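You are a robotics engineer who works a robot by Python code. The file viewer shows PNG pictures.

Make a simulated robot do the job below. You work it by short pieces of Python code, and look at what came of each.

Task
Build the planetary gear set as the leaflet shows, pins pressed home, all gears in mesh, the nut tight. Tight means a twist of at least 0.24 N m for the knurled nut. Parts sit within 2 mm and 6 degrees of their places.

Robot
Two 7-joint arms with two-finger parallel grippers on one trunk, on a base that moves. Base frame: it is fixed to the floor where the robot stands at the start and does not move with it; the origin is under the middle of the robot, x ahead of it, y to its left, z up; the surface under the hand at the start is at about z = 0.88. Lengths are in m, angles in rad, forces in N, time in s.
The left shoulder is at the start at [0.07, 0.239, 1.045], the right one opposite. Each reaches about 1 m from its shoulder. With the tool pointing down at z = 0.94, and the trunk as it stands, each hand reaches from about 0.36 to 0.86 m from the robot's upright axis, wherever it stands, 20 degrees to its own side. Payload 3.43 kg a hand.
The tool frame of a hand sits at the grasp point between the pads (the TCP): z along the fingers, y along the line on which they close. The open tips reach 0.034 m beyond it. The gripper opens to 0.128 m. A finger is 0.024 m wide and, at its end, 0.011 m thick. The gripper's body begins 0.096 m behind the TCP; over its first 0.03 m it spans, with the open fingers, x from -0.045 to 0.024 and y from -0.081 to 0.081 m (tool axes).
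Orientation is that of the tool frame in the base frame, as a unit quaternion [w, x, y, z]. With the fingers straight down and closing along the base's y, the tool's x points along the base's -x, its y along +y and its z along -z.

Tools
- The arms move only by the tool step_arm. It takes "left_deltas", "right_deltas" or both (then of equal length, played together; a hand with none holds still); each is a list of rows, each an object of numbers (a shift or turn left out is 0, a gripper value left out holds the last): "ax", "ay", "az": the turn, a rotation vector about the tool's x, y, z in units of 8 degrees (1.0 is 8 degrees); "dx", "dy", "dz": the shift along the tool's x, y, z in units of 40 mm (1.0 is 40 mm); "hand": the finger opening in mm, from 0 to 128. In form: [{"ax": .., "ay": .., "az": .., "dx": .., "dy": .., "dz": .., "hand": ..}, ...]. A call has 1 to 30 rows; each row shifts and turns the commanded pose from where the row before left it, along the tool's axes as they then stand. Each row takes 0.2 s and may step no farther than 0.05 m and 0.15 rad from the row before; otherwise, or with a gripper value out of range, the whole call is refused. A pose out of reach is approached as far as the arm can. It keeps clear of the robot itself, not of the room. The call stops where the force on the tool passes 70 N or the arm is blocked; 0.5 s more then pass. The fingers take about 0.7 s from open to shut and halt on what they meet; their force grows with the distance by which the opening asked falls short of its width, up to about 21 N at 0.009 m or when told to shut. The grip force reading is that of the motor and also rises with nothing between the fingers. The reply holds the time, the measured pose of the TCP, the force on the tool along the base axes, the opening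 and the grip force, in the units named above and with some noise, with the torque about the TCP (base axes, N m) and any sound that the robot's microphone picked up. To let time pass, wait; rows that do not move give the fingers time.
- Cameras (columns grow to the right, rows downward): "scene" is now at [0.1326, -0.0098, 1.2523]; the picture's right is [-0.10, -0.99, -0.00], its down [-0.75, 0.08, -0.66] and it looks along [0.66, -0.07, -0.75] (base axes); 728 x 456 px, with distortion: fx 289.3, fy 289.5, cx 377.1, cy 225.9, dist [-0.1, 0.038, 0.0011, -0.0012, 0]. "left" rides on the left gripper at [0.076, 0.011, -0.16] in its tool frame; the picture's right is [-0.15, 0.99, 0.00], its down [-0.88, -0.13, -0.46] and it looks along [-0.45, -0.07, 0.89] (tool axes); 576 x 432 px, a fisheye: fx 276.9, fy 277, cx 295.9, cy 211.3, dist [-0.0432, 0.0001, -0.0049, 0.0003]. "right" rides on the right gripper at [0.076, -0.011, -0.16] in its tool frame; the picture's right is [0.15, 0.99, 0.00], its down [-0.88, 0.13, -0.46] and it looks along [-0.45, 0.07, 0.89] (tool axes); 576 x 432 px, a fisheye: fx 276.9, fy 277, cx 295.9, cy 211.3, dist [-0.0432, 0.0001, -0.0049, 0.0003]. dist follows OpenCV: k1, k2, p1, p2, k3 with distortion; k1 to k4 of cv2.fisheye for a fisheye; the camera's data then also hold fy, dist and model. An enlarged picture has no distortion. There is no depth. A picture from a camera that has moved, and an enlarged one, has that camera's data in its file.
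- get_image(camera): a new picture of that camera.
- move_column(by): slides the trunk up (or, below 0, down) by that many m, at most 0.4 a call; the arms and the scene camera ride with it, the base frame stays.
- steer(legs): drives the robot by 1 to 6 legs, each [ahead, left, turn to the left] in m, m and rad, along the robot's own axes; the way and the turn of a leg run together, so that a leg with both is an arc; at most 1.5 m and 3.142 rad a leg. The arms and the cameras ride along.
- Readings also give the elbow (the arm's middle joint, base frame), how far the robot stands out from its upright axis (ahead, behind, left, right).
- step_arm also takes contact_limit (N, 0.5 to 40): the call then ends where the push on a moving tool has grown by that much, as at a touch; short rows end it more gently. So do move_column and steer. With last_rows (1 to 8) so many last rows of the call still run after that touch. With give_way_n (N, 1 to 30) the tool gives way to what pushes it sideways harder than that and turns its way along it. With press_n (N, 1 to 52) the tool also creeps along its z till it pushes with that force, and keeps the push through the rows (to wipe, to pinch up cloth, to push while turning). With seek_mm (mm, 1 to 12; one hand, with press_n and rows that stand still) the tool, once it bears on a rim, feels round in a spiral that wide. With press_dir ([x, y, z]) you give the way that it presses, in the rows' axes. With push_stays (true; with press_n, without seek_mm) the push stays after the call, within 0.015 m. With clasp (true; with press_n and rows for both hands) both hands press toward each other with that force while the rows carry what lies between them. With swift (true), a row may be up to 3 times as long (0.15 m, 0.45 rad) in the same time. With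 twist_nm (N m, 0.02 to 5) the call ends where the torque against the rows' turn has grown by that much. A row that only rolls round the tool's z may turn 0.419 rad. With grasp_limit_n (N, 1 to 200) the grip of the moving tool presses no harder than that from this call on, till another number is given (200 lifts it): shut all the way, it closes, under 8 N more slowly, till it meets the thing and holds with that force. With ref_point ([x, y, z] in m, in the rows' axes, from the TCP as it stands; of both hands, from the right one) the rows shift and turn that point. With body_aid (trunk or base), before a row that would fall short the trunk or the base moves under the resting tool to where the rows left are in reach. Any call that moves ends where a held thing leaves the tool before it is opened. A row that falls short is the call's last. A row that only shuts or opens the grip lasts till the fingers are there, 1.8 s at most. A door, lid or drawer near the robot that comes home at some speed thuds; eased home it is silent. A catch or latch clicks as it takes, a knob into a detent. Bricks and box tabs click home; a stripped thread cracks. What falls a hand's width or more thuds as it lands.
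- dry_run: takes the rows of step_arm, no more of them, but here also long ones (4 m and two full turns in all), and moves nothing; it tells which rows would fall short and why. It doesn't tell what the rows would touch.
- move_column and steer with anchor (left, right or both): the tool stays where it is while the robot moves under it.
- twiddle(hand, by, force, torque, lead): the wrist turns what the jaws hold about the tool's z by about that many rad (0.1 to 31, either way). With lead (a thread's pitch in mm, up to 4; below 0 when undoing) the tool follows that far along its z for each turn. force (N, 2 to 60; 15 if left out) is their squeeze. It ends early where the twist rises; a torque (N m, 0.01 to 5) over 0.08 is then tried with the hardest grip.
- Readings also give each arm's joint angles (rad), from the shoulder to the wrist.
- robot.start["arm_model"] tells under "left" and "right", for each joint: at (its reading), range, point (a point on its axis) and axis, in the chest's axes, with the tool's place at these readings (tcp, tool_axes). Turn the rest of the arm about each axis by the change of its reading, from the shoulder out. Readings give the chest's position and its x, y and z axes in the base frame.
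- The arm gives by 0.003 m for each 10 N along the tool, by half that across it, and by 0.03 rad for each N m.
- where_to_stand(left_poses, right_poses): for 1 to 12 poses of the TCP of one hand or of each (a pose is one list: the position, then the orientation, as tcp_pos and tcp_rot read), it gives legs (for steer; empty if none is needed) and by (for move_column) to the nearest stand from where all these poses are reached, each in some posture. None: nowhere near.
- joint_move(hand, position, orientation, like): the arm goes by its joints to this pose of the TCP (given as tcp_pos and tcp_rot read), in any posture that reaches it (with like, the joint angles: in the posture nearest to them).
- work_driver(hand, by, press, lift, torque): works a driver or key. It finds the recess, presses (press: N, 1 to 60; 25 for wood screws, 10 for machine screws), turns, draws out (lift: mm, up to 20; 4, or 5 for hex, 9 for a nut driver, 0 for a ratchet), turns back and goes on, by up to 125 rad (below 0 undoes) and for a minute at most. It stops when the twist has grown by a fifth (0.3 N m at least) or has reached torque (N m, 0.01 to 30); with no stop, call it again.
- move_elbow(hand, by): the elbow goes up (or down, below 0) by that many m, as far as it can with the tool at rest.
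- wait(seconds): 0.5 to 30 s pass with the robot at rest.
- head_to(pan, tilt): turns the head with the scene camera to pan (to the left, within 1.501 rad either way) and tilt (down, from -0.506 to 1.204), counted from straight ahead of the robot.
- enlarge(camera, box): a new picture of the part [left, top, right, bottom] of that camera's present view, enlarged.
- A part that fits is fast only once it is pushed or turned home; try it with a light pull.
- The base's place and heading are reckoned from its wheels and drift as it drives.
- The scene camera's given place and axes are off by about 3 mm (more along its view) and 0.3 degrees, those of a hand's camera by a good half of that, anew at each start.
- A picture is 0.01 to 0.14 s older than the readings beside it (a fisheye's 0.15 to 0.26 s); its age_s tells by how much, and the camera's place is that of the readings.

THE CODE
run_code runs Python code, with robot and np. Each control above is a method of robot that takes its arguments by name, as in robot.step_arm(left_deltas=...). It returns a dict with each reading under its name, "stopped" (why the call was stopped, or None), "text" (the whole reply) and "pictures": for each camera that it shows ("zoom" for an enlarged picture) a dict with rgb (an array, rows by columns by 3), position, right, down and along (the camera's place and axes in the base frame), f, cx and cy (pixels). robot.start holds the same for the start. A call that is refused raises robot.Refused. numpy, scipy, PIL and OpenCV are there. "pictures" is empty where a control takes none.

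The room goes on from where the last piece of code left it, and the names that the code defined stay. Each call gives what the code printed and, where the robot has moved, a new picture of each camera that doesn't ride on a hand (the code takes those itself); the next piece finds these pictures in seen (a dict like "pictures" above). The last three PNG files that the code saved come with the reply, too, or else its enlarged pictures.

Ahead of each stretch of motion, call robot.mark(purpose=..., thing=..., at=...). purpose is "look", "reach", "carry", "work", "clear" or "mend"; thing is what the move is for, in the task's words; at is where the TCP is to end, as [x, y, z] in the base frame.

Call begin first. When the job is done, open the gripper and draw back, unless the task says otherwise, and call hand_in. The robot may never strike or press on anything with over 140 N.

Request:
begin()

```text
The code runs in /workdir/runs/start0.
time_s: 0.0
left_tcp_pos: [0.595, 0.0205, 1.1869]
left_tcp_rot: [-0.001, -0.001, 1.0, 0.001]
left_wrist_force: [0.0, -1.1, 0.0]
left_torque: [0.02, 0.02, -0.03]
left_opening: 0.1279
left_grip_force: 0.0
left_joint angles: [2.114, 0.168, -1.393, 1.141, -1.159, 2.009, -2.025]
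left_elbow: [0.433, 0.2806, 1.2694]
right_tcp_pos: [0.4515, -0.4006, 1.1406]
right_tcp_rot: [-0.002, 0.0, 1.0, 0.0]
right_wrist_force: [-0.2, -0.3, 0.4]
right_torque: [0.01, -0.01, 0.01]
right_opening: 0.1282
right_grip_force: 0.1
right_joint angles: [2.436, 1.068, -1.763, 1.813, 2.133, -2.012, 0.834]
right_elbow: [0.2279, -0.5981, 1.2173]
trunk travel left (down, up): [-0.525, 0.415]
robot x, y, heading: [0.0021, -0.0028, -0.006]
stands out: [0.651, 0.299, 0.357, 0.679]
chest position: [0.0044, -0.0011, 1.0439]
chest axes: [[1.0, 0.0, -0.0037], [0.0, 1.0, 0.0016], [0.0037, -0.0016, 1.0]]
head pan, tilt: [-0.101, 0.848]
at 0 s; pictures: scene
```

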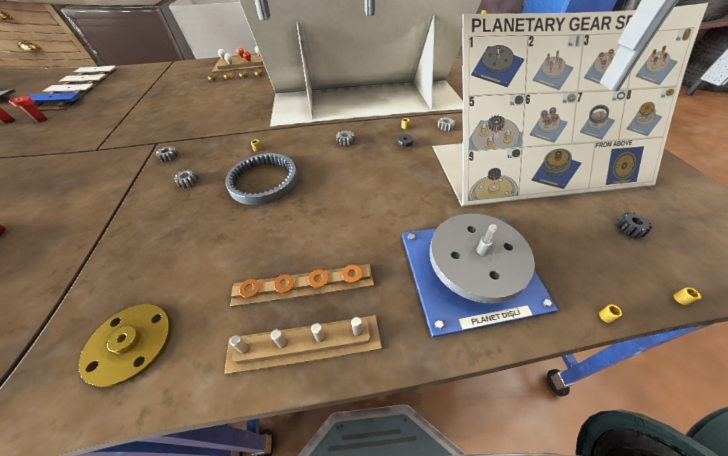

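```python
import json
print(robot.start.keys())
print(robot.start['text'] if 'text' in robot.start else '')
print(json.dumps(robot.start['arm_model'], default=lambda o: o.tolist() if hasattr(o,'tolist') else str(o)))
p=robot.start['pictures']['scene']
print({k:v for k,v in p.items() if k!='rgb'})
z=robot.enlarge(camera='scene',box=[455,0,715,210])
print(z['text'])
print({k:(v.shape if k=='rgb' else v) for k,v in z['pictures']['zoom'].items()})
```

```text
dict_keys(['stopped', 'text', 'time_s', 'left_tcp_pos', 'left_tcp_rot', 'left_wrist_force', 'left_torque', 'left_opening', 'left_grip_force', 'left_joint angles', 'left_elbow', 'right_tcp_pos', 'right_tcp_rot', 'right_wrist_force', 'right_torque', 'right_opening', 'right_grip_force', 'right_joint angles', 'right_elbow', 'trunk travel left (down, up)', 'robot x, y, heading', 'stands out', 'chest position', 'chest axes', 'head pan, tilt', 'pictures', 'arm_model'])
time_s: 0.0
left_tcp_pos: [0.595, 0.0205, 1.1869]
left_tcp_rot: [-0.001, -0.001, 1.0, 0.001]
left_wrist_force: [0.0, -1.1, 0.0]
left_torque: [0.02, 0.02, -0.03]
left_opening: 0.1279
left_grip_force: 0.0
left_joint angles: [2.114, 0.168, -1.393, 1.141, -1.159, 2.009, -2.025]
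left_elbow: [0.433, 0.2806, 1.2694]
right_tcp_pos: [0.4515, -0.4006, 1.1406]
right_tcp_rot: [-0.002, 0.0, 1.0, 0.0]
right_wrist_force: [-0.2, -0.3, 0.4]
right_torque: [0.01, -0.01, 0.01]
right_opening: 0.1282
right_grip_force: 0.1
right_joint angles: [2.436, 1.068, -1.763, 1.813, 2.133, -2.012, 0.834]
right_elbow: [0.2279, -0.5981, 1.2173]
trunk travel left (down, up): [-0.525, 0.415]
robot x, y, heading: [0.0021, -0.0028, -0.006]
stands out: [0.651, 0.299, 0.357, 0.679]
chest position: [0.0044, -0.0011, 1.0439]
chest axes: [[1.0, 0.0, -0.0037], [0.0, 1.0, 0.0016], [0.0037, -0.0016, 1.0]]
head pan, tilt: [-0.101, 0.848]
{"left": {"at": [2.11307, 0.1672, -1.3933, 1.1411, -1.15872, 2.00957, -2.02545], "range": [[-1.15192, 2.96706], [-0.40143, 2.56563], [-2.56563, 2.56563], [0.03491, 2.51327], [-2.86234, 2.86234], [-2.00713, 2.00713], [-3.00197, 3.00197]], "point": [[0.0661, 0.1649, 0.0003], [0.0661, 0.2411, 0.0002], [0.1744, 0.2626, 0.066], [0.4287, 0.281, 0.2272], [0.4956, 0.2117, 0.2854], [0.586, 0.0257, 0.3836], [0.5864, 0.0256, 0.3286]], "axis": [[0.0, -1.0, 0.0016], [-0.5192, 0.0013, 0.8546], [-0.8427, -0.1672, -0.5117], [0.5362, -0.1754, -0.8257], [-0.395, 0.8123, -0.429], [0.8983, 0.4394, 0.0049], [-0.0065, 0.0021, 1.0]], "slides": [false, false, false, false, false, false, false], "tcp": [0.5876, 0.0253, 0.1476], "tool_axes": [[-1.0, -0.0003, -0.0065], [-0.0003, 1.0, -0.0021], [0.0065, -0.0021, -1.0]]}, "right": {"at": [2.43665, 1.06814, -1.76208, 1.8134, 2.13332, -2.01202, 0.83357], "range": [[-1.15192, 2.96706], [-0.40143, 2.56563], [-2.56563, 2.56563], [0.03491, 2.51327], [-2.86234, 2.86234], [-2.00713, 2.00713], [-3.00197, 3.00197]], "point": [[0.0661, -0.1616, 0.0009], [0.0661, -0.2378, 0.001], [0.1061, -0.3503, 0.0485], [0.2221, -0.5975, 0.1767], [0.3026, -0.5493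, 0.2389], [0.4411, -0.3959, 0.3372], [0.4415, -0.396, 0.2822]], "axis": [[0.0, -1.0, 0.0016], [0.7641, -0.001, -0.6451], [0.3108, -0.8757, 0.3695], [-0.6426, 0.0928, 0.7605], [0.6051, 0.6704, 0.4295], [0.7403, -0.6722, 0.0062], [0.0064, -0.0022, -1.0]], "slides": [false, false, false, false, false, false, false], "tcp": [0.4427, -0.3964, 0.1012], "tool_axes": [[-1.0, 0.0001, -0.0064], [0.0001, 1.0, -0.0022], [0.0064, -0.0022, -1.0]]}}
{'position': array([ 0.1326, -0.0098,  1.2523]), 'right': array([-0.1006, -0.9949, -0.0012]), 'down': array([-0.7489,  0.0765, -0.6583]), 'along': array([ 0.655 , -0.0653, -0.7528]), 'f': 289.3, 'cx': 377.1, 'cy': 225.9, 'fy': 289.5, 'dist': array([-0.1   ,  0.038 ,  0.0011, -0.0012,  0.    ]), 'model': 'radial', 'age_s': 0.091}
2.00 times; it has an f, cx and cy of its own
{'position': array([ 0.1326, -0.0098,  1.2523]), 'right': array([-0.1006, -0.9949, -0.0012]), 'down': array([-0.7489,  0.0765, -0.6583]), 'along': array([ 0.655 , -0.0653, -0.7528]), 'f': 577.9, 'cx': -68.5, 'cy': 485.5, 'age_s': 0.091, 'rgb': (453, 728, 3)}
at 0 s; pictures: 002_zoom.png
```

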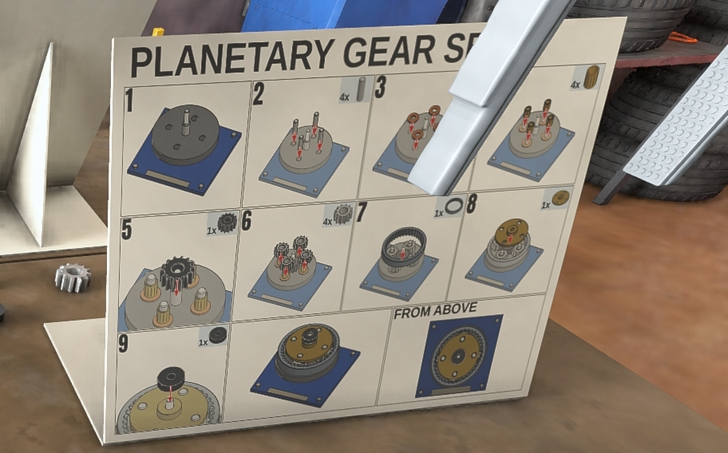

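```python
from PIL import Image
import cv2
def save(a,name,scale=1):
    im=Image.fromarray(a if isinstance(a,np.ndarray) else a['rgb'])
    if scale!=1: im=im.resize((int(im.width*scale),int(im.height*scale)),Image.LANCZOS)
    im.save(name)
def zoom(box,cam='scene'):
    return robot.enlarge(camera=cam,box=[int(b) for b in box])['pictures']['zoom']
L=[zoom(b) for b in ([465,30,585,105],[575,20,695,95],[462,85,582,160],[570,80,690,155],[462,135,582,210],[560,130,680,205])]
save(np.vstack([np.hstack([L[0]['rgb'][:450],L[1]['rgb'][:450]]),np.hstack([L[2]['rgb'][:450],L[3]['rgb'][:450]]),np.hstack([L[4]['rgb'][:450],L[5]['rgb'][:450]])]),'leaf.png')
```

```text
at 0 s; pictures: leaf.png
```

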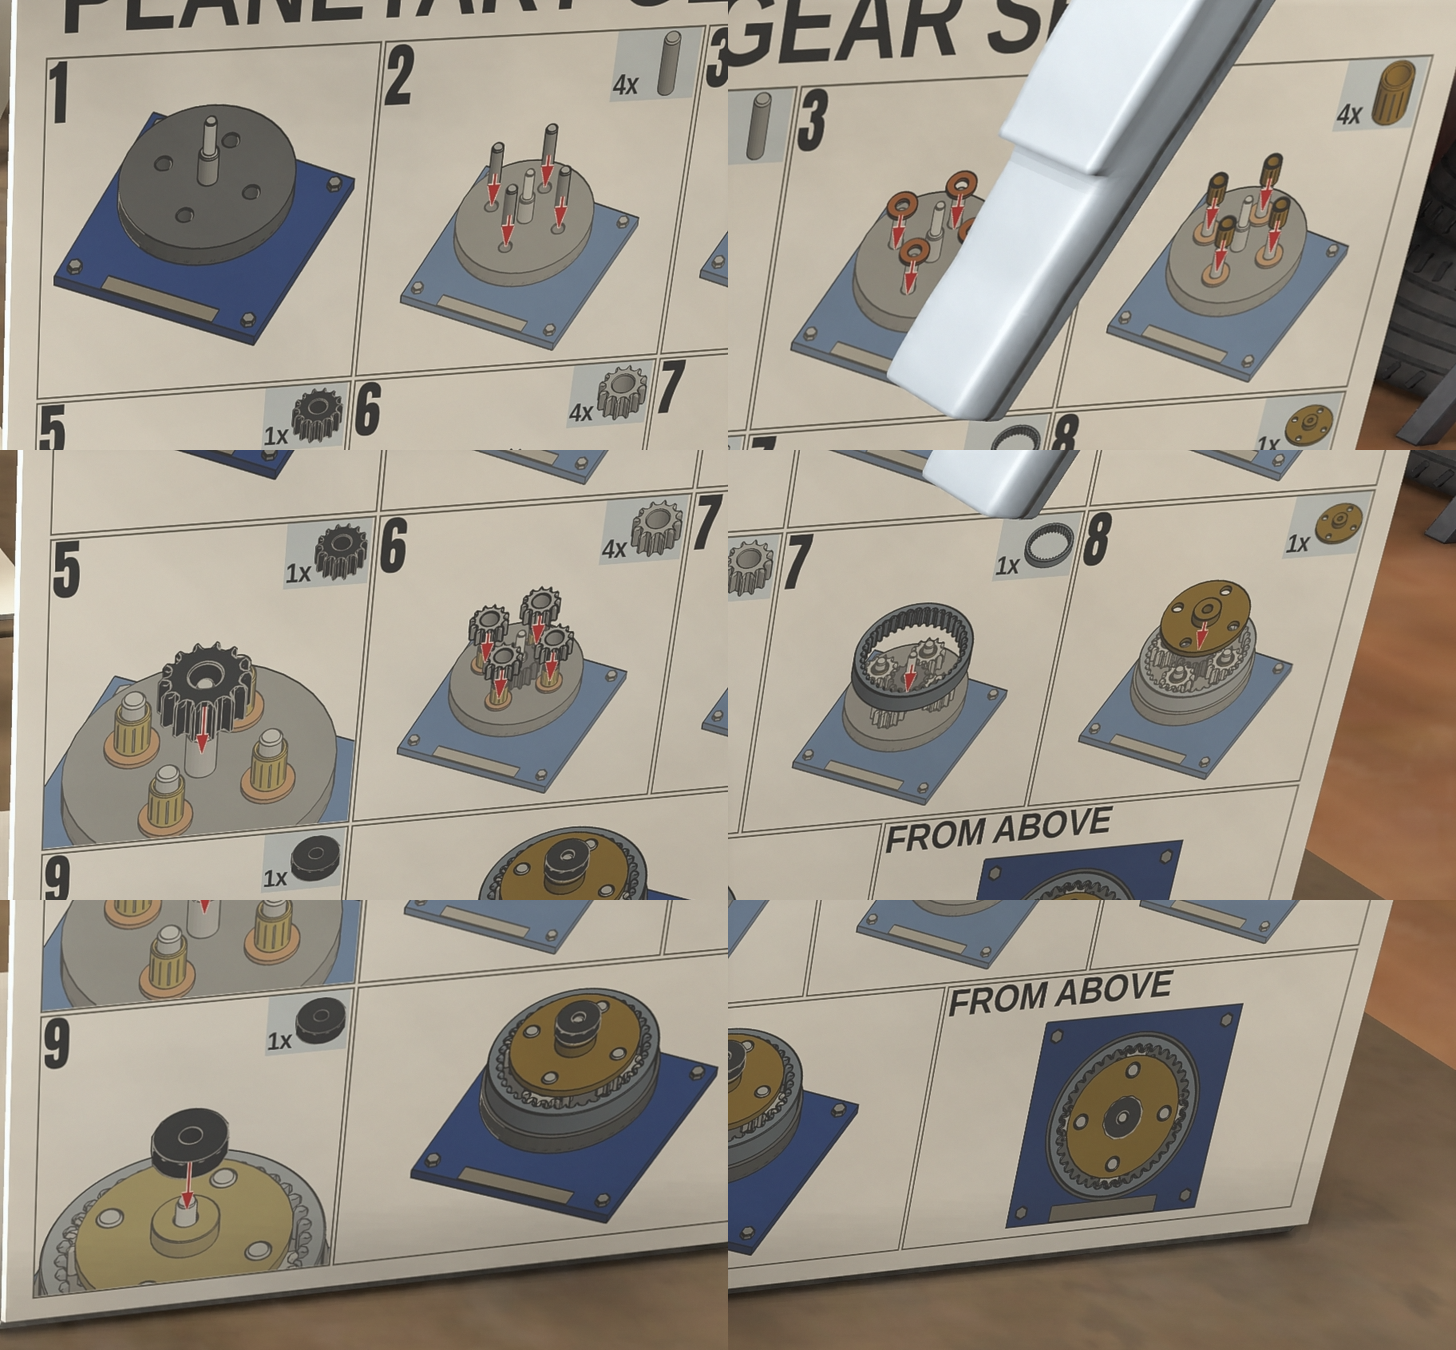

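```python
Z={}
Z['base']=zoom([395,200,565,340])
Z['pins']=zoom([215,255,395,380])
save(np.vstack([Z['base']['rgb'],Z['pins']['rgb']]),'a.png',1.5)
Z['ring']=zoom([145,125,305,215]); Z['far']=zoom([320,100,470,160])
Z['cover']=zoom([65,295,185,395]); Z['rt']=zoom([585,200,720,335])
for k in Z: print(k,Z[k]['rgb'].shape,Z[k]['f'])
def tile(ims,n=2):
    ims=[i if isinstance(i,np.ndarray) else i['rgb'] for i in ims]
    h=max(i.shape[0] for i in ims);w=max(i.shape[1] for i in ims)
    r=(len(ims)+n-1)//n
    o=np.zeros((r*h,n*w,3),np.uint8)
    for k,i in enumerate(ims): o[(k//n)*h:(k//n)*h+i.shape[0],(k%n)*w:(k%n)*w+i.shape[1]]=i
    return o
save(tile([Z[k] for k in ('ring','far','cover','rt')]),'b.png')
HL0=robot.get_image(camera='left')['pictures']['left'];HR0=robot.get_image(camera='right')['pictures']['right']
print({k:v for k,v in HL0.items() if k!='rgb'})
save(tile([HL0,HR0]),'c.png',1.4)
```

```text
base (453, 728, 3) 893.6
pins (453, 728, 3) 992.2
ring (453, 728, 3) 1216.0
far (453, 728, 3) 1366.3
cover (453, 728, 3) 1214.8
rt (453, 728, 3) 906.5
{'position': array([0.5211, 0.0316, 1.3469]), 'right': array([1.475e-01, 9.891e-01, 4.000e-04]), 'down': array([ 0.8809, -0.1316,  0.4547]), 'along': array([ 0.4497, -0.0666, -0.8907]), 'f': 276.9, 'cx': 295.9, 'cy': 211.3, 'fy': 277.0, 'dist': array([-0.0432,  0.0001, -0.0049,  0.0003]), 'model': 'fisheye', 'age_s': 0.212}
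at 0 s; pictures: a.png, b.png, c.png
```

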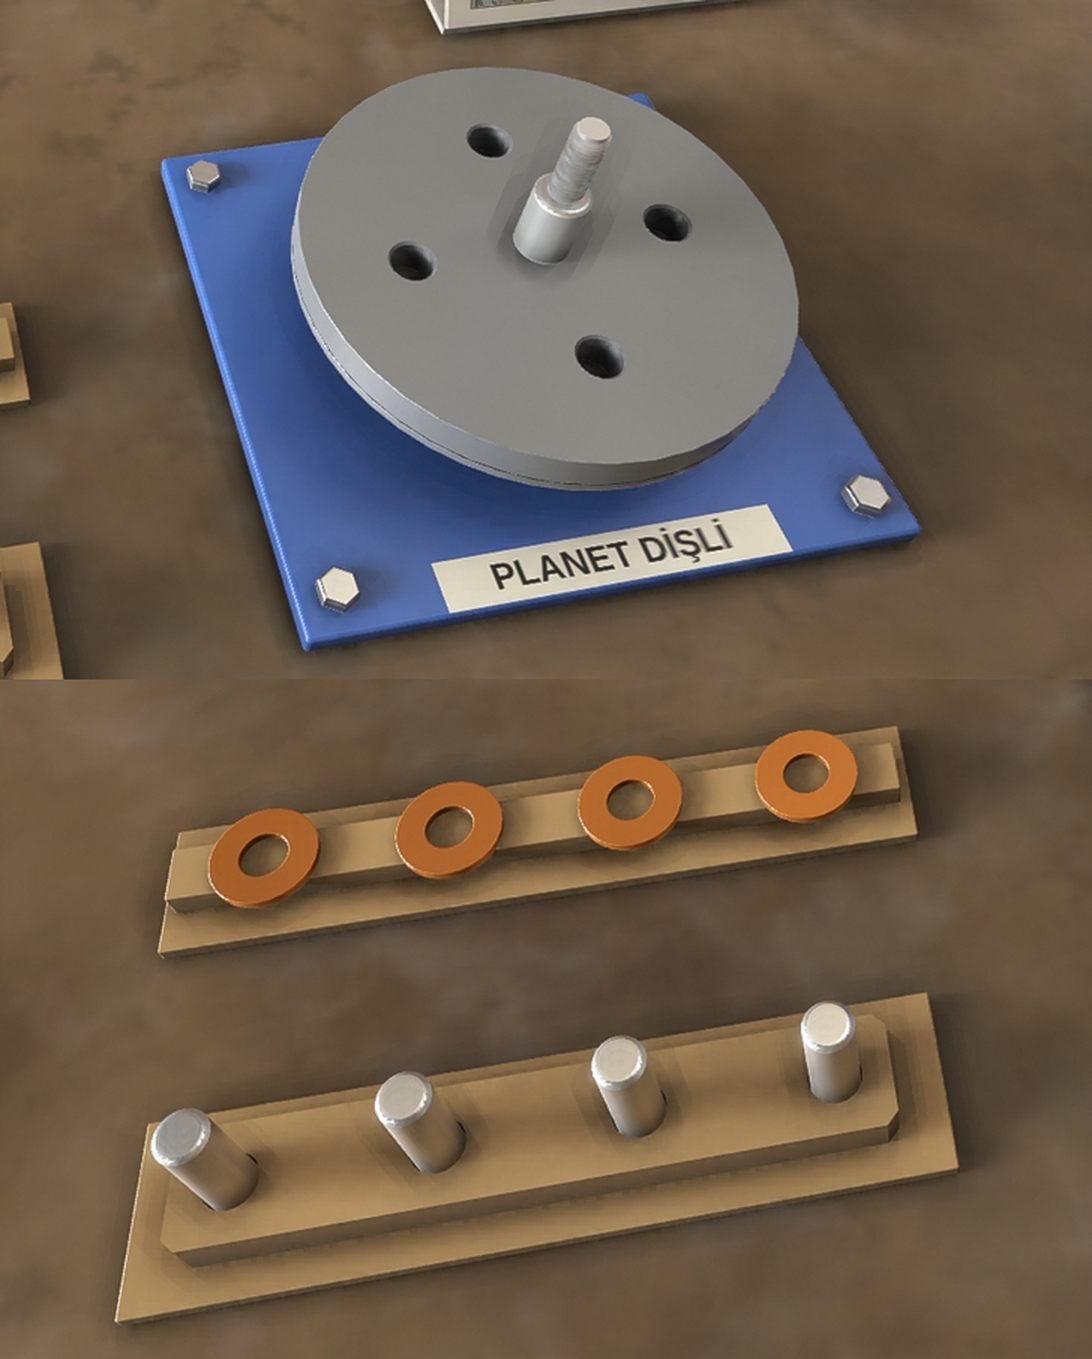

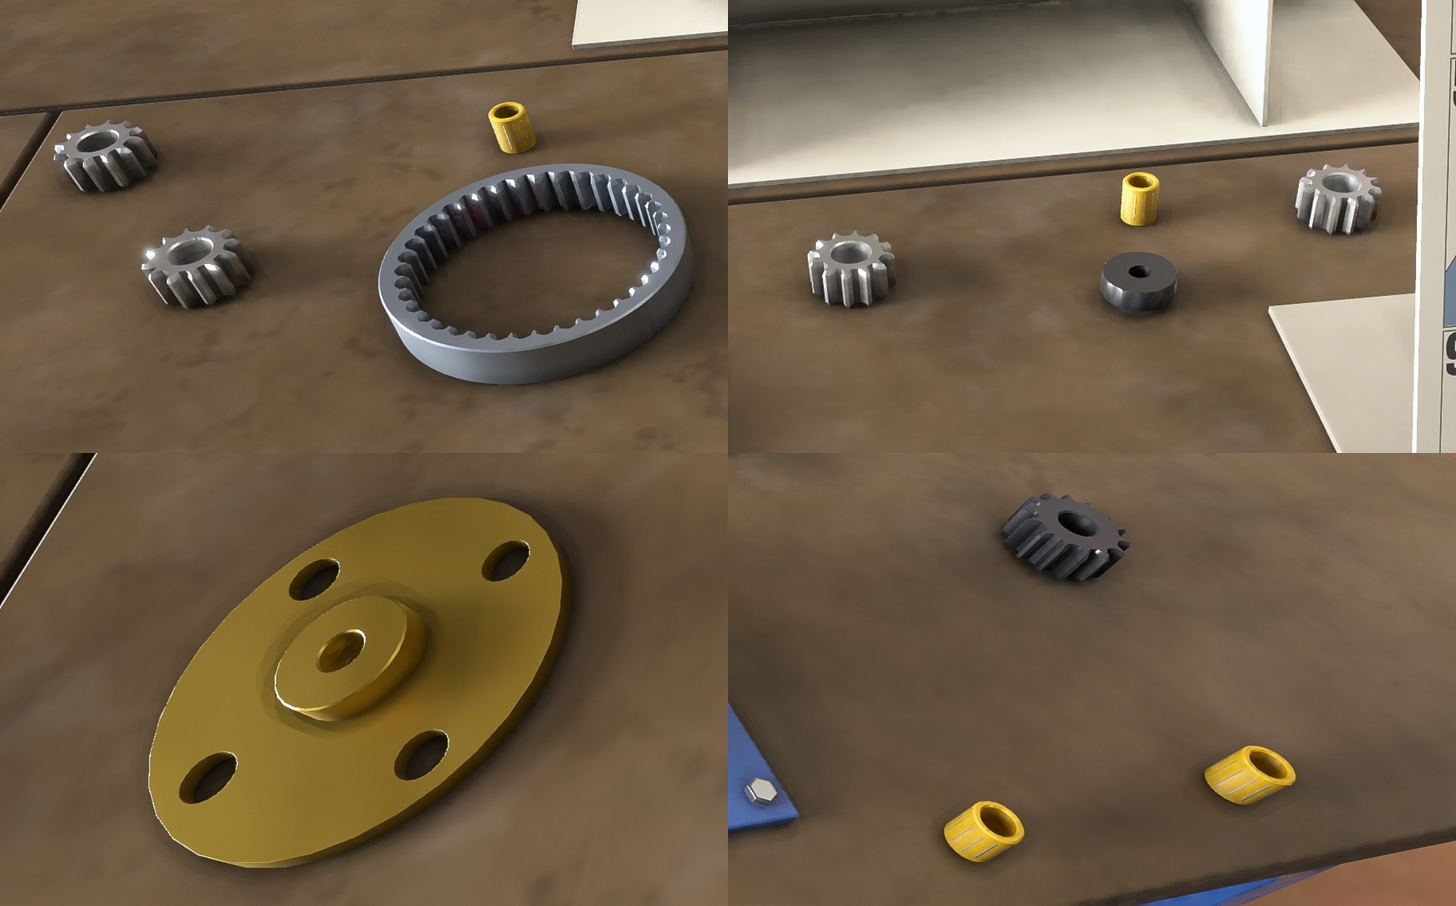

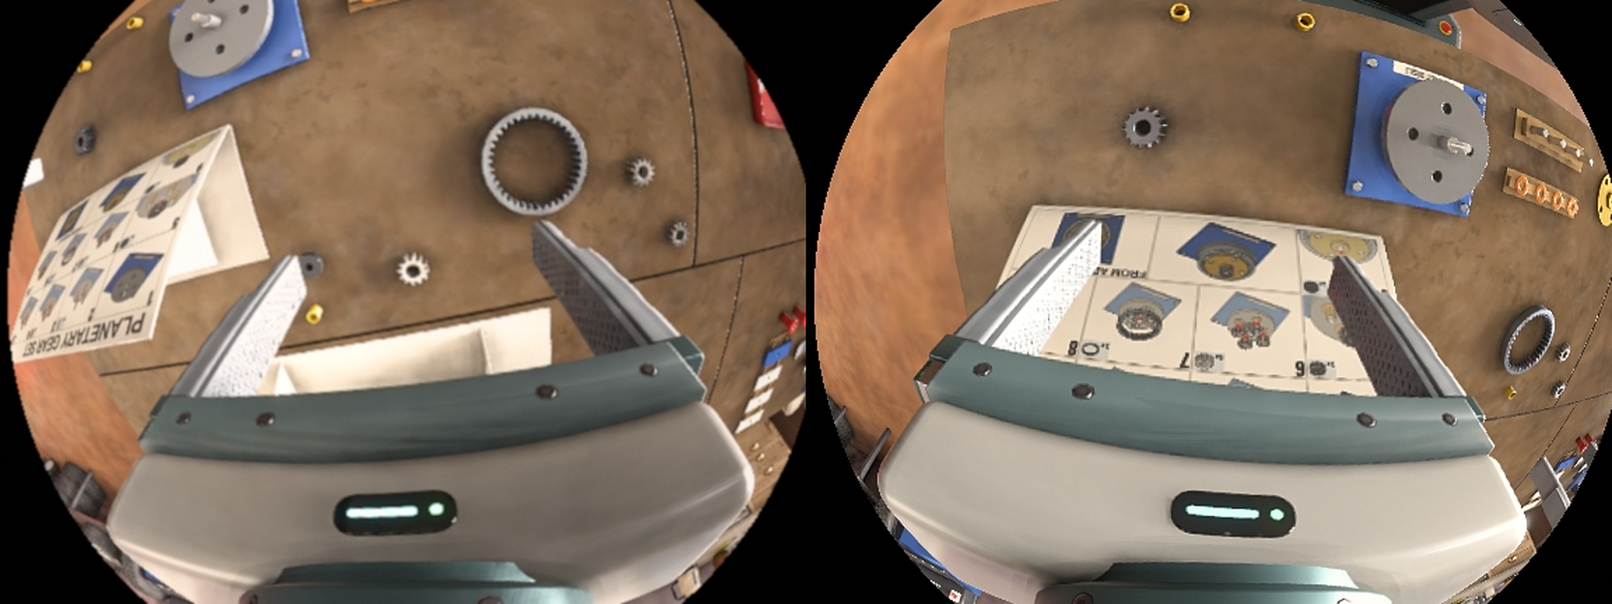

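```python
def ray(p,u,v):
    fy=p.get('fy',p['f'])
    K=np.array([[p['f'],0,p['cx']],[0,fy,p['cy']],[0,0,1.]])
    pt=np.array([[[u,v]]],float)
    if p.get('model')=='fisheye': x,y=cv2.fisheye.undistortPoints(pt,K,np.array(p['dist'],float).reshape(4,1))[0,0]
    elif 'dist' in p: x,y=cv2.undistortPointsIter(pt,K,np.array(p['dist'],float),None,None,(3,100,1e-9))[0,0]
    else: x,y=(u-p['cx'])/p['f'],(v-p['cy'])/fy
    d=x*np.array(p['right'])+y*np.array(p['down'])+np.array(p['along'])
    return np.array(p['position'],float),d/np.linalg.norm(d)
def onz(p,u,v,z):
    o,d=ray(p,u,v); return o+d*(z-o[2])/d[2]
def proj(p,P):
    P=np.atleast_2d(np.array(P,float))-np.array(p['position'])
    X=np.stack([P@np.array(p['right']),P@np.array(p['down']),P@np.array(p['along'])],1)
    fy=p.get('fy',p['f'])
    K=np.array([[p['f'],0,p['cx']],[0,fy,p['cy']],[0,0,1.]])
    if p.get('model')=='fisheye': return cv2.fisheye.projectPoints(X.reshape(-1,1,3),np.zeros(3),np.zeros(3),K,np.array(p['dist'],float))[0].reshape(-1,2)
    if 'dist' in p: return cv2.projectPoints(X,np.zeros(3),np.zeros(3),K,np.array(p['dist'],float))[0].reshape(-1,2)
    return np.stack([p['f']*X[:,0]/X[:,2]+p['cx'],fy*X[:,1]/X[:,2]+p['cy']],1)
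def tri(rs):
    A=np.zeros((3,3));b=np.zeros(3)
    for o,d in rs:
        M=np.eye(3)-np.outer(d,d);A+=M;b+=M@o
    P=np.linalg.solve(A,b)
    return P,[round(1000*np.linalg.norm(np.cross(P-o,d)),2) for o,d in rs]
np.set_printoptions(precision=4,suppress=True,linewidth=160)
Z['Rbase']=zoom([378,35,500,160],'right'); Z['Lbase']=zoom([112,0,228,85],'left')
Z['Rrack']=zoom([495,70,575,165],'right'); Z['Lring']=zoom([335,65,505,190],'left')
Z['Lfar']=zoom([195,165,325,245],'left'); Z['Rsun']=zoom([215,0,375,115],'right')
for k in Z: print(k,Z[k]['rgb'].shape,Z[k]['f'])
save(tile([Z['Rbase'],Z['Lbase']]),'a.png',1.5)
save(tile([Z[k] for k in ('Rrack','Lring','Lfar','Rsun')]),'b.png',1.25)
```

```text
base (453, 728, 3) 893.6
pins (453, 728, 3) 992.2
ring (453, 728, 3) 1216.0
far (453, 728, 3) 1366.3
cover (453, 728, 3) 1214.8
rt (453, 728, 3) 906.5
Rbase (576, 576, 3) 614.4
Lbase (576, 576, 3) 618.4
Rrack (576, 576, 3) 298.4
Lring (576, 576, 3) 555.3
Lfar (576, 576, 3) 1163.6
Rsun (576, 576, 3) 724.4
at 0 s; pictures: a.png, b.png
```

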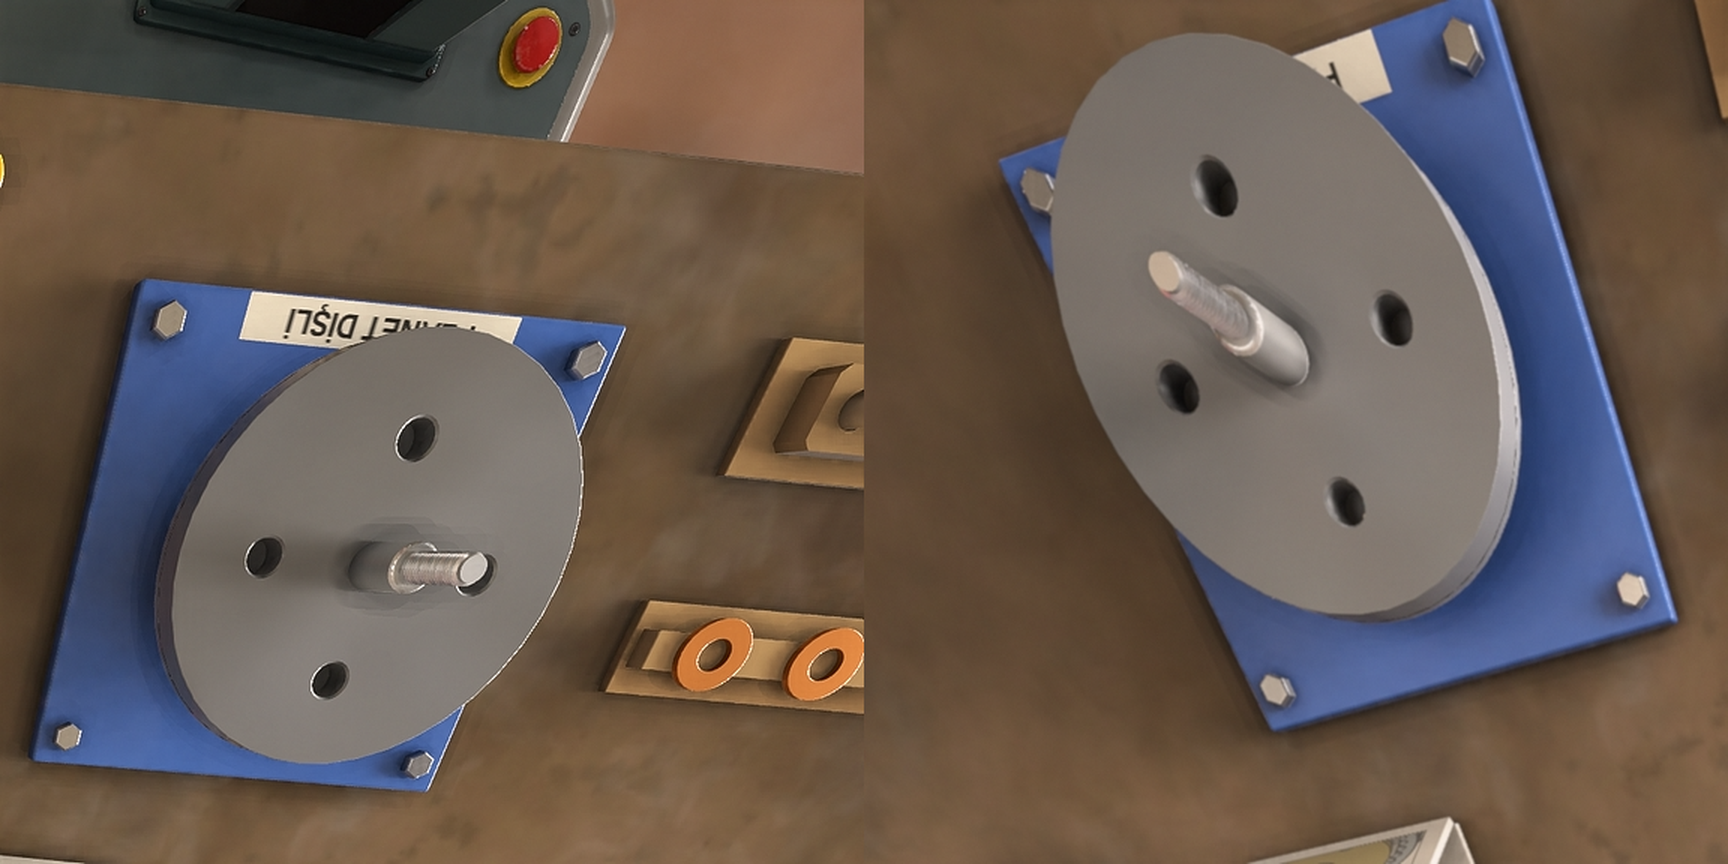

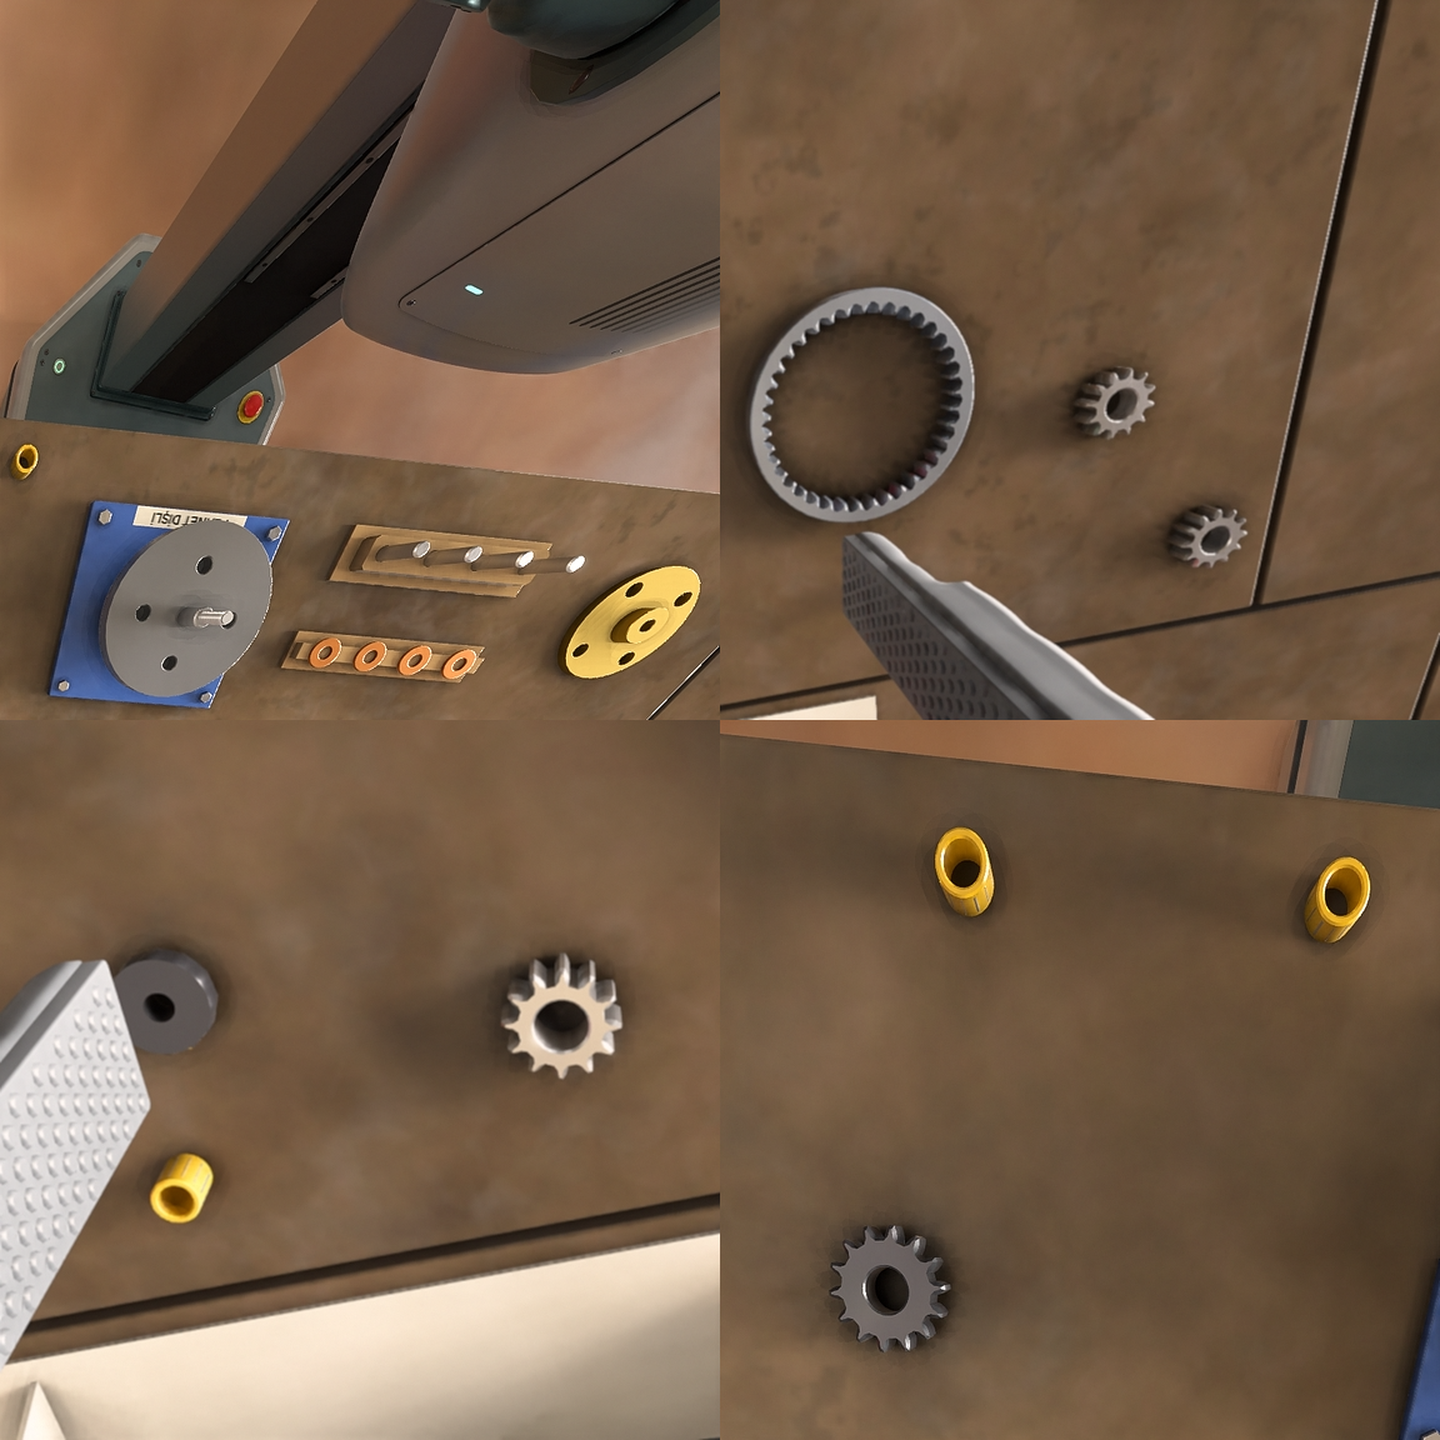

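```python
def R_(k,u,v,s=1,ox=0,oy=0):
    p=Z[k] if isinstance(k,str) else k
    return ray(p,(u-ox+.5)/s-.5,(v-oy+.5)/s-.5)
S=lambda u,v:R_('base',u,v,1.5); Rr=lambda u,v:R_('Rbase',u,v,1.5); Ll=lambda u,v:R_('Lbase',u,v,1.5,864)
obs={'hnear':[S(599,357),Rr(417,438),Ll(1215,186)],'hright':[S(667,223),Rr(263,556),Ll(1178,386)],'hfar':[S(488,140),Rr(329,680),Ll(1345,501)],
'hleft':[S(411,261),Rr(476,574),Ll(1392,318)],'post':[S(593,131),Rr(474,569),Ll(1164,271)],
'bNL':[S(337,586),Rr(589,359),Ll(1460,43)],'bNR':[S(867,492),Rr(170,319),Ll(1036,189)],'bFL':[S(203,173),Rr(418,765),Ll(1631,590)],
'plateNL':[S(307,642),Rr(626,326)],'plateNR':[S(918,526),Rr(146,280),Ll(1001,160)],'plateFL':[S(163,161),Rr(428,791),Ll(1675,621)]}
P_=lambda u,v:R_('pins',u,v,1.5,0,679.5); Rk=lambda u,v:R_('Rrack',u,v,1.25)
for i,(a,b) in enumerate(zip([(828,1024),(619,1060),(403,1097),(181,1136)],[(422,549),(474,554),(525,559),(575,564)])): obs['pin%d'%i]=[P_(*a),Rk(*b)]
for i,(a,b) in enumerate(zip([(806,773),(630,799),(449,827),(264,855)],[(325,653),(370,657),(415,660),(459,664)])): obs['wash%d'%i]=[P_(*a),Rk(*b)]
obs['cover']=[R_('cover',342,651,1,0,453),Rk(647,625)]
obs['sun']=[R_('rt',1077,523,1,728,453),R_('Rsun',886,1289,1.25,720,720)]
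obs['bushA']=[R_('rt',998,820,1,728,453),R_('Rsun',1345,888,1.25,720,720)]
obs['bushB']=[R_('rt',1268,765,1,728,453),R_('Rsun',961,859,1.25,720,720)]
obs['nut']=[R_('far',1140,271,1,728),R_('Lfar',159,1007,1.25,0,720)]
obs['bushC']=[R_('far',1141,180,1,728),R_('Lfar',175,1200,1.25,0,720)]
obs['plB']=[R_('far',850,251,1,728),R_('Lfar',561,1026,1.25,0,720)]
obs['plC']=[R_('ring',191,251),R_('Lring',1122,403,1.25,720)]
obs['plD']=[R_('ring',99,141),R_('Lring',1216,539,1.25,720)]
G={}
for k,v in obs.items():
    G[k],e=tri(v);print(k,G[k],e)
```

```text
hnear [ 0.309  -0.1789  0.9327] [np.float64(2.07), np.float64(1.53), np.float64(2.2)]
hright [ 0.3506 -0.2154  0.9329] [np.float64(2.56), np.float64(1.85), np.float64(2.75)]
hfar [ 0.3869 -0.1733  0.9332] [np.float64(2.58), np.float64(2.16), np.float64(2.28)]
hleft [ 0.3453 -0.1371  0.9326] [np.float64(2.21), np.float64(1.97), np.float64(1.83)]
post [ 0.348  -0.1761  0.9829] [np.float64(1.98), np.float64(1.44), np.float64(1.93)]
bNL [ 0.2695 -0.1032  0.8916] [np.float64(1.56), np.float64(1.45), np.float64(1.38)]
bNR [ 0.2804 -0.2595  0.8932] [np.float64(1.96), np.float64(1.21), np.float64(2.39)]
bFL [ 0.4158 -0.093   0.8924] [np.float64(2.26), np.float64(2.17), np.float64(1.12)]
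plateNL [ 0.2573 -0.0934  0.8878] [np.float64(1.01), np.float64(1.01)]
plateNR [ 0.2702 -0.2705  0.8895] [np.float64(2.63), np.float64(1.46), np.float64(3.22)]
plateFL [ 0.4264 -0.0802  0.8881] [np.float64(1.9), np.float64(1.9), np.float64(1.28)]
pin0 [0.2705 0.0002 0.9256] [np.float64(1.29), np.float64(1.29)]
pin1 [0.2671 0.0469 0.9253] [np.float64(1.3), np.float64(1.3)]
pin2 [0.2637 0.0937 0.9247] [np.float64(1.39), np.float64(1.39)]
pin3 [0.2604 0.1405 0.924 ] [np.float64(1.39), np.float64(1.39)]
wash0 [0.3559 0.0034 0.8948] [np.float64(1.61), np.float64(1.61)]
wash1 [0.3527 0.0519 0.8944] [np.float64(1.67), np.float64(1.67)]
wash2 [0.3487 0.1003 0.8943] [np.float64(1.97), np.float64(1.97)]
wash3 [0.3454 0.1489 0.8938] [np.float64(1.91), np.float64(1.91)]
cover [0.2854 0.303  0.8945] [np.float64(1.86), np.float64(1.86)]
sun [ 0.3989 -0.4863  0.9074] [np.float64(0.93), np.float64(0.93)]
bushA [ 0.2548 -0.3413  0.9044] [np.float64(0.46), np.float64(0.46)]
bushB [ 0.2661 -0.4689  0.9049] [np.float64(0.06), np.float64(0.06)]
nut [ 0.6854 -0.1284  0.9035] [np.float64(0.48), np.float64(0.48)]
bushC [ 0.7536 -0.1399  0.911 ] [np.float64(0.41), np.float64(0.41)]
plB [0.7097 0.0033 0.9077] [np.float64(0.82), np.float64(0.82)]
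plC [0.6095 0.3248 0.9029] [np.float64(2.15), np.float64(2.15)]
plD [0.7053 0.4014 0.9025] [np.float64(2.57), np.float64(2.57)]
at 0 s; pictures: none, as the robot has not moved
```

```python
from scipy.spatial.transform import Rotation as Rot, Slerp
def q2R(q): return Rot.from_quat([q[1],q[2],q[3],q[0]])
def R2q(R):
    x,y,z,w=R.as_quat(); return [float(w),float(x),float(y),float(z)]
RD=Rot.from_matrix(np.diag([-1.,1,-1]))
def down(yaw): return Rot.from_euler('z',yaw,degrees=True)*RD
def row(p0,R0,p1,R1,hand=None):
    d=R0.inv().apply(np.array(p1)-np.array(p0))/0.04
    a=(R0.inv()*R1).as_rotvec()/np.radians(8)
    r=dict(dx=float(d[0]),dy=float(d[1]),dz=float(d[2]),ax=float(a[0]),ay=float(a[1]),az=float(a[2]))
    if hand is not None: r['hand']=float(hand)
    return r
last=robot.start
sc=robot.start['pictures']['scene']
print('leaf TL',tri([ray(sc,463,13),ray(HL0,150/1.4,339/1.4)]))
print('leaf TR',tri([ray(sc,707,4),ray(HL0,15/1.4,363/1.4)]))
print('leaf BL',tri([ray(sc,464,205),ray(HL0,231/1.4,125/1.4),ray(HR0,(1385-806)/1.4,236/1.4)]))
print('leaf BR',tri([ray(sc,655,184),ray(HR0,(1032-806)/1.4,206/1.4)]))
print('leaf foot',tri([ray(sc,432,146),ray(HL0,269/1.4,260/1.4)]))
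print('board foot',onz(sc,271,126,.885),onz(sc,463,110,.885),onz(sc,272,93,.885))
print('plA',onz(Z['far'],1340-728,183,.906),'bushD',onz(Z['ring'],507,110,.907),'ring',onz(Z['ring'],537,255,.903))
def dry(h,wps):
    p=np.array(last[h+'_tcp_pos']);R=q2R(last[h+'_tcp_rot']);rows=[]
    for P,Rr_ in wps:
        if not isinstance(Rr_,Rot): Rr_=down(Rr_)
        rows.append(row(p,R,P,Rr_));p=np.array(P);R=Rr_
    return robot.dry_run(**{h+'_deltas':rows})
for h in ('left','right'):
  for yaw in (0,90,-90):
    for nm,P in (('pin0',[.27,0,.945]),('pin3',[.26,.14,.945]),('car',[.31,-.179,.975])):
        r=dry(h,[([P[0]+.05,P[1],1.08],yaw),(P,yaw)])
        print(h,yaw,nm,r['text'])
```

```text
leaf TL (array([ 0.6268, -0.1876,  1.1521]), [np.float64(2.29), np.float64(2.29)])
leaf TR (array([ 0.6531, -0.6036,  1.138 ]), [np.float64(14.79), np.float64(14.79)])
leaf BL (array([ 0.4791, -0.1978,  0.8891]), [np.float64(3.85), np.float64(3.92), np.float64(3.02)])
leaf BR (array([ 0.4976, -0.6147,  0.8955]), [np.float64(1.45), np.float64(1.45)])
leaf foot (array([ 0.6698, -0.1865,  0.8905]), [np.float64(0.06), np.float64(0.06)])
board foot [0.8098 0.1889 0.885 ] [ 0.842  -0.3143  0.885 ] [1.0075 0.2166 0.885 ]
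plA [ 0.75   -0.2402  0.906 ] bushD [0.7074 0.2029 0.907 ] ring [0.5913 0.1702 0.903 ]
left 0 pin0 every row is in reach
left 0 pin3 left hand would fall short: row 2 (row 2: joint 4 at its end (1 is at the shoulder); short by 0.073 m and 0.0 rad; the last pose is in reach with the trunk moved by -0.1 m; with body_aid the robot looks for a place from which the rows are in reach)
left 0 car every row is in reach
left 90 pin0 every row is in reach
left 90 pin3 left hand would fall short: row 2 (row 2: joint 4 at its end (1 is at the shoulder); short by 0.071 m and 0.0 rad; the last pose is in reach with the trunk moved by -0.1 m; with body_aid the robot looks for a place from which the rows are in reach)
left 90 car every row is in reach
left -90 pin0 every row is in reach
left -90 pin3 left hand would fall short: row 2 (row 2: joint 4 at its end (1 is at the shoulder); short by 0.071 m and 0.0 rad; the last pose is in reach with the trunk moved by -0.1 m; with body_aid the robot looks for a place from which the rows are in reach)
left -90 car every row is in reach
right 0 pin0 every row is in reach
right 0 pin3 right hand would fall short: row 1, 2 (row 1: the arm would meet the other arm; short by 0.009 m and 0.0 rad; another posture of the arm reaches the last pose; with body_aid the robot looks for a place from which the rows are in reach)
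right 0 car right hand would fall short: row 2 (row 2: joint 4 at its end (1 is at the shoulder); short by 0.017 m and 0.0 rad; the last pose is in reach with the trunk moved by -0.05 m; with body_aid the robot looks for a place from which the rows are in reach)
right 90 pin0 every row is in reach
right 90 pin3 every row is in reach
right 90 car right hand would fall short: row 2 (row 2: joint 4 at its end (1 is at the shoulder); short by 0.016 m and 0.0 rad; the last pose is in reach with the trunk moved by -0.05 m; with body_aid the robot looks for a place from which the rows are in reach)
right -90 pin0 every row is in reach
right -90 pin3 right hand would fall short: row 2 (row 2: the arm would meet the other arm; short by 0.137 m and 0.0 rad; the last pose is in reach with the trunk moved by 0.05 m; with body_aid the robot looks for a place from which the rows are in reach)
right -90 car right hand would fall short: row 2 (row 2: joint 4, 7 at its end (1 is at the shoulder); short by 0.016 m and 0.0 rad; the last pose is in reach with the trunk moved by -0.05 m; with body_aid the robot looks for a place from which the rows are in reach)
at 0 s; pictures: scene
```

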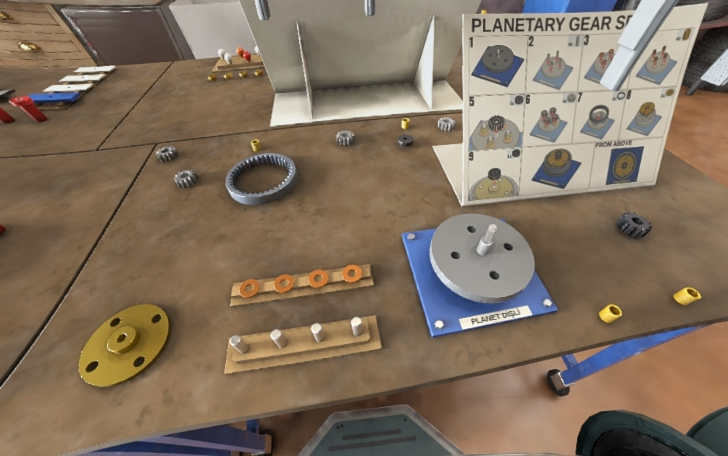

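```python
from scipy.optimize import least_squares
AM=robot.start['arm_model']
def rodr(a,t):
    K=np.array([[0,-a[2],a[1]],[a[2],0,-a[0]],[-a[1],a[0],0]])
    return np.eye(3)+np.sin(t)*K+(1-np.cos(t))*K@K
for h in AM:
    for k in ('at','range','point','axis','tcp','tool_axes'): AM[h][k]=np.array(AM[h][k],float)
    AM[h]['axis']/=np.linalg.norm(AM[h]['axis'],axis=1)[:,None]
def fk(h,q):
    m=AM[h];R=np.eye(3);t=np.zeros(3);pts=[];axs=[]
    for i in range(7):
        pts.append(R@m['point'][i]+t);axs.append(R@m['axis'][i])
        Ri=rodr(m['axis'][i],q[i]-m['at'][i]);ti=m['point'][i]-Ri@m['point'][i]
        t=R@ti+t;R=R@Ri
    return R@m['tcp']+t,R@m['tool_axes'].T,np.array(pts),np.array(axs)
for h in AM:
    m=AM[h];pt=m['point']
    print(h,np.linalg.norm(np.diff(pt,axis=0),axis=1),np.linalg.norm(pt[3]-pt[1]),np.linalg.norm(pt[5]-pt[3]),np.linalg.norm(pt[5]-m['tcp']))
    for q4 in (0.035,.2,.5,2.2,2.4,2.513):
        q=m['at'].copy();q[3]=q4;P=fk(h,q)[2];print(q4,np.linalg.norm(P[5]-P[1]))
b1=zoom([235,0,475,135]);save(b1,'a.png',1.5)
b2=zoom([170,230,420,300],'left');b3=zoom([0,60,210,280],'left');save(tile([b2,b3]),'b.png',1.3)
```

```text
left [0.0762 0.1285 0.3016 0.1125 0.2289 0.055 ] 0.4296507535196465 0.3382045830558776 0.23600576264150838
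0.035 0.7660580213731493
0.2 0.7677855941290227
0.5 0.757751938262718
2.2 0.4134157910443415
2.4 0.3487646195074955
2.513 0.31113746819826726
right [0.0762 0.1285 0.3017 0.1126 0.2289 0.055 ] 0.42964005865375265 0.33817718728500895 0.2360059533147416
0.035 0.7660245524367071
0.2 0.7677466111945187
0.5 0.757703715108818
2.2 0.41334389400921434
2.4 0.34869450328286505
2.513 0.3110690871439291
at 0 s; pictures: a.png, b.png
```

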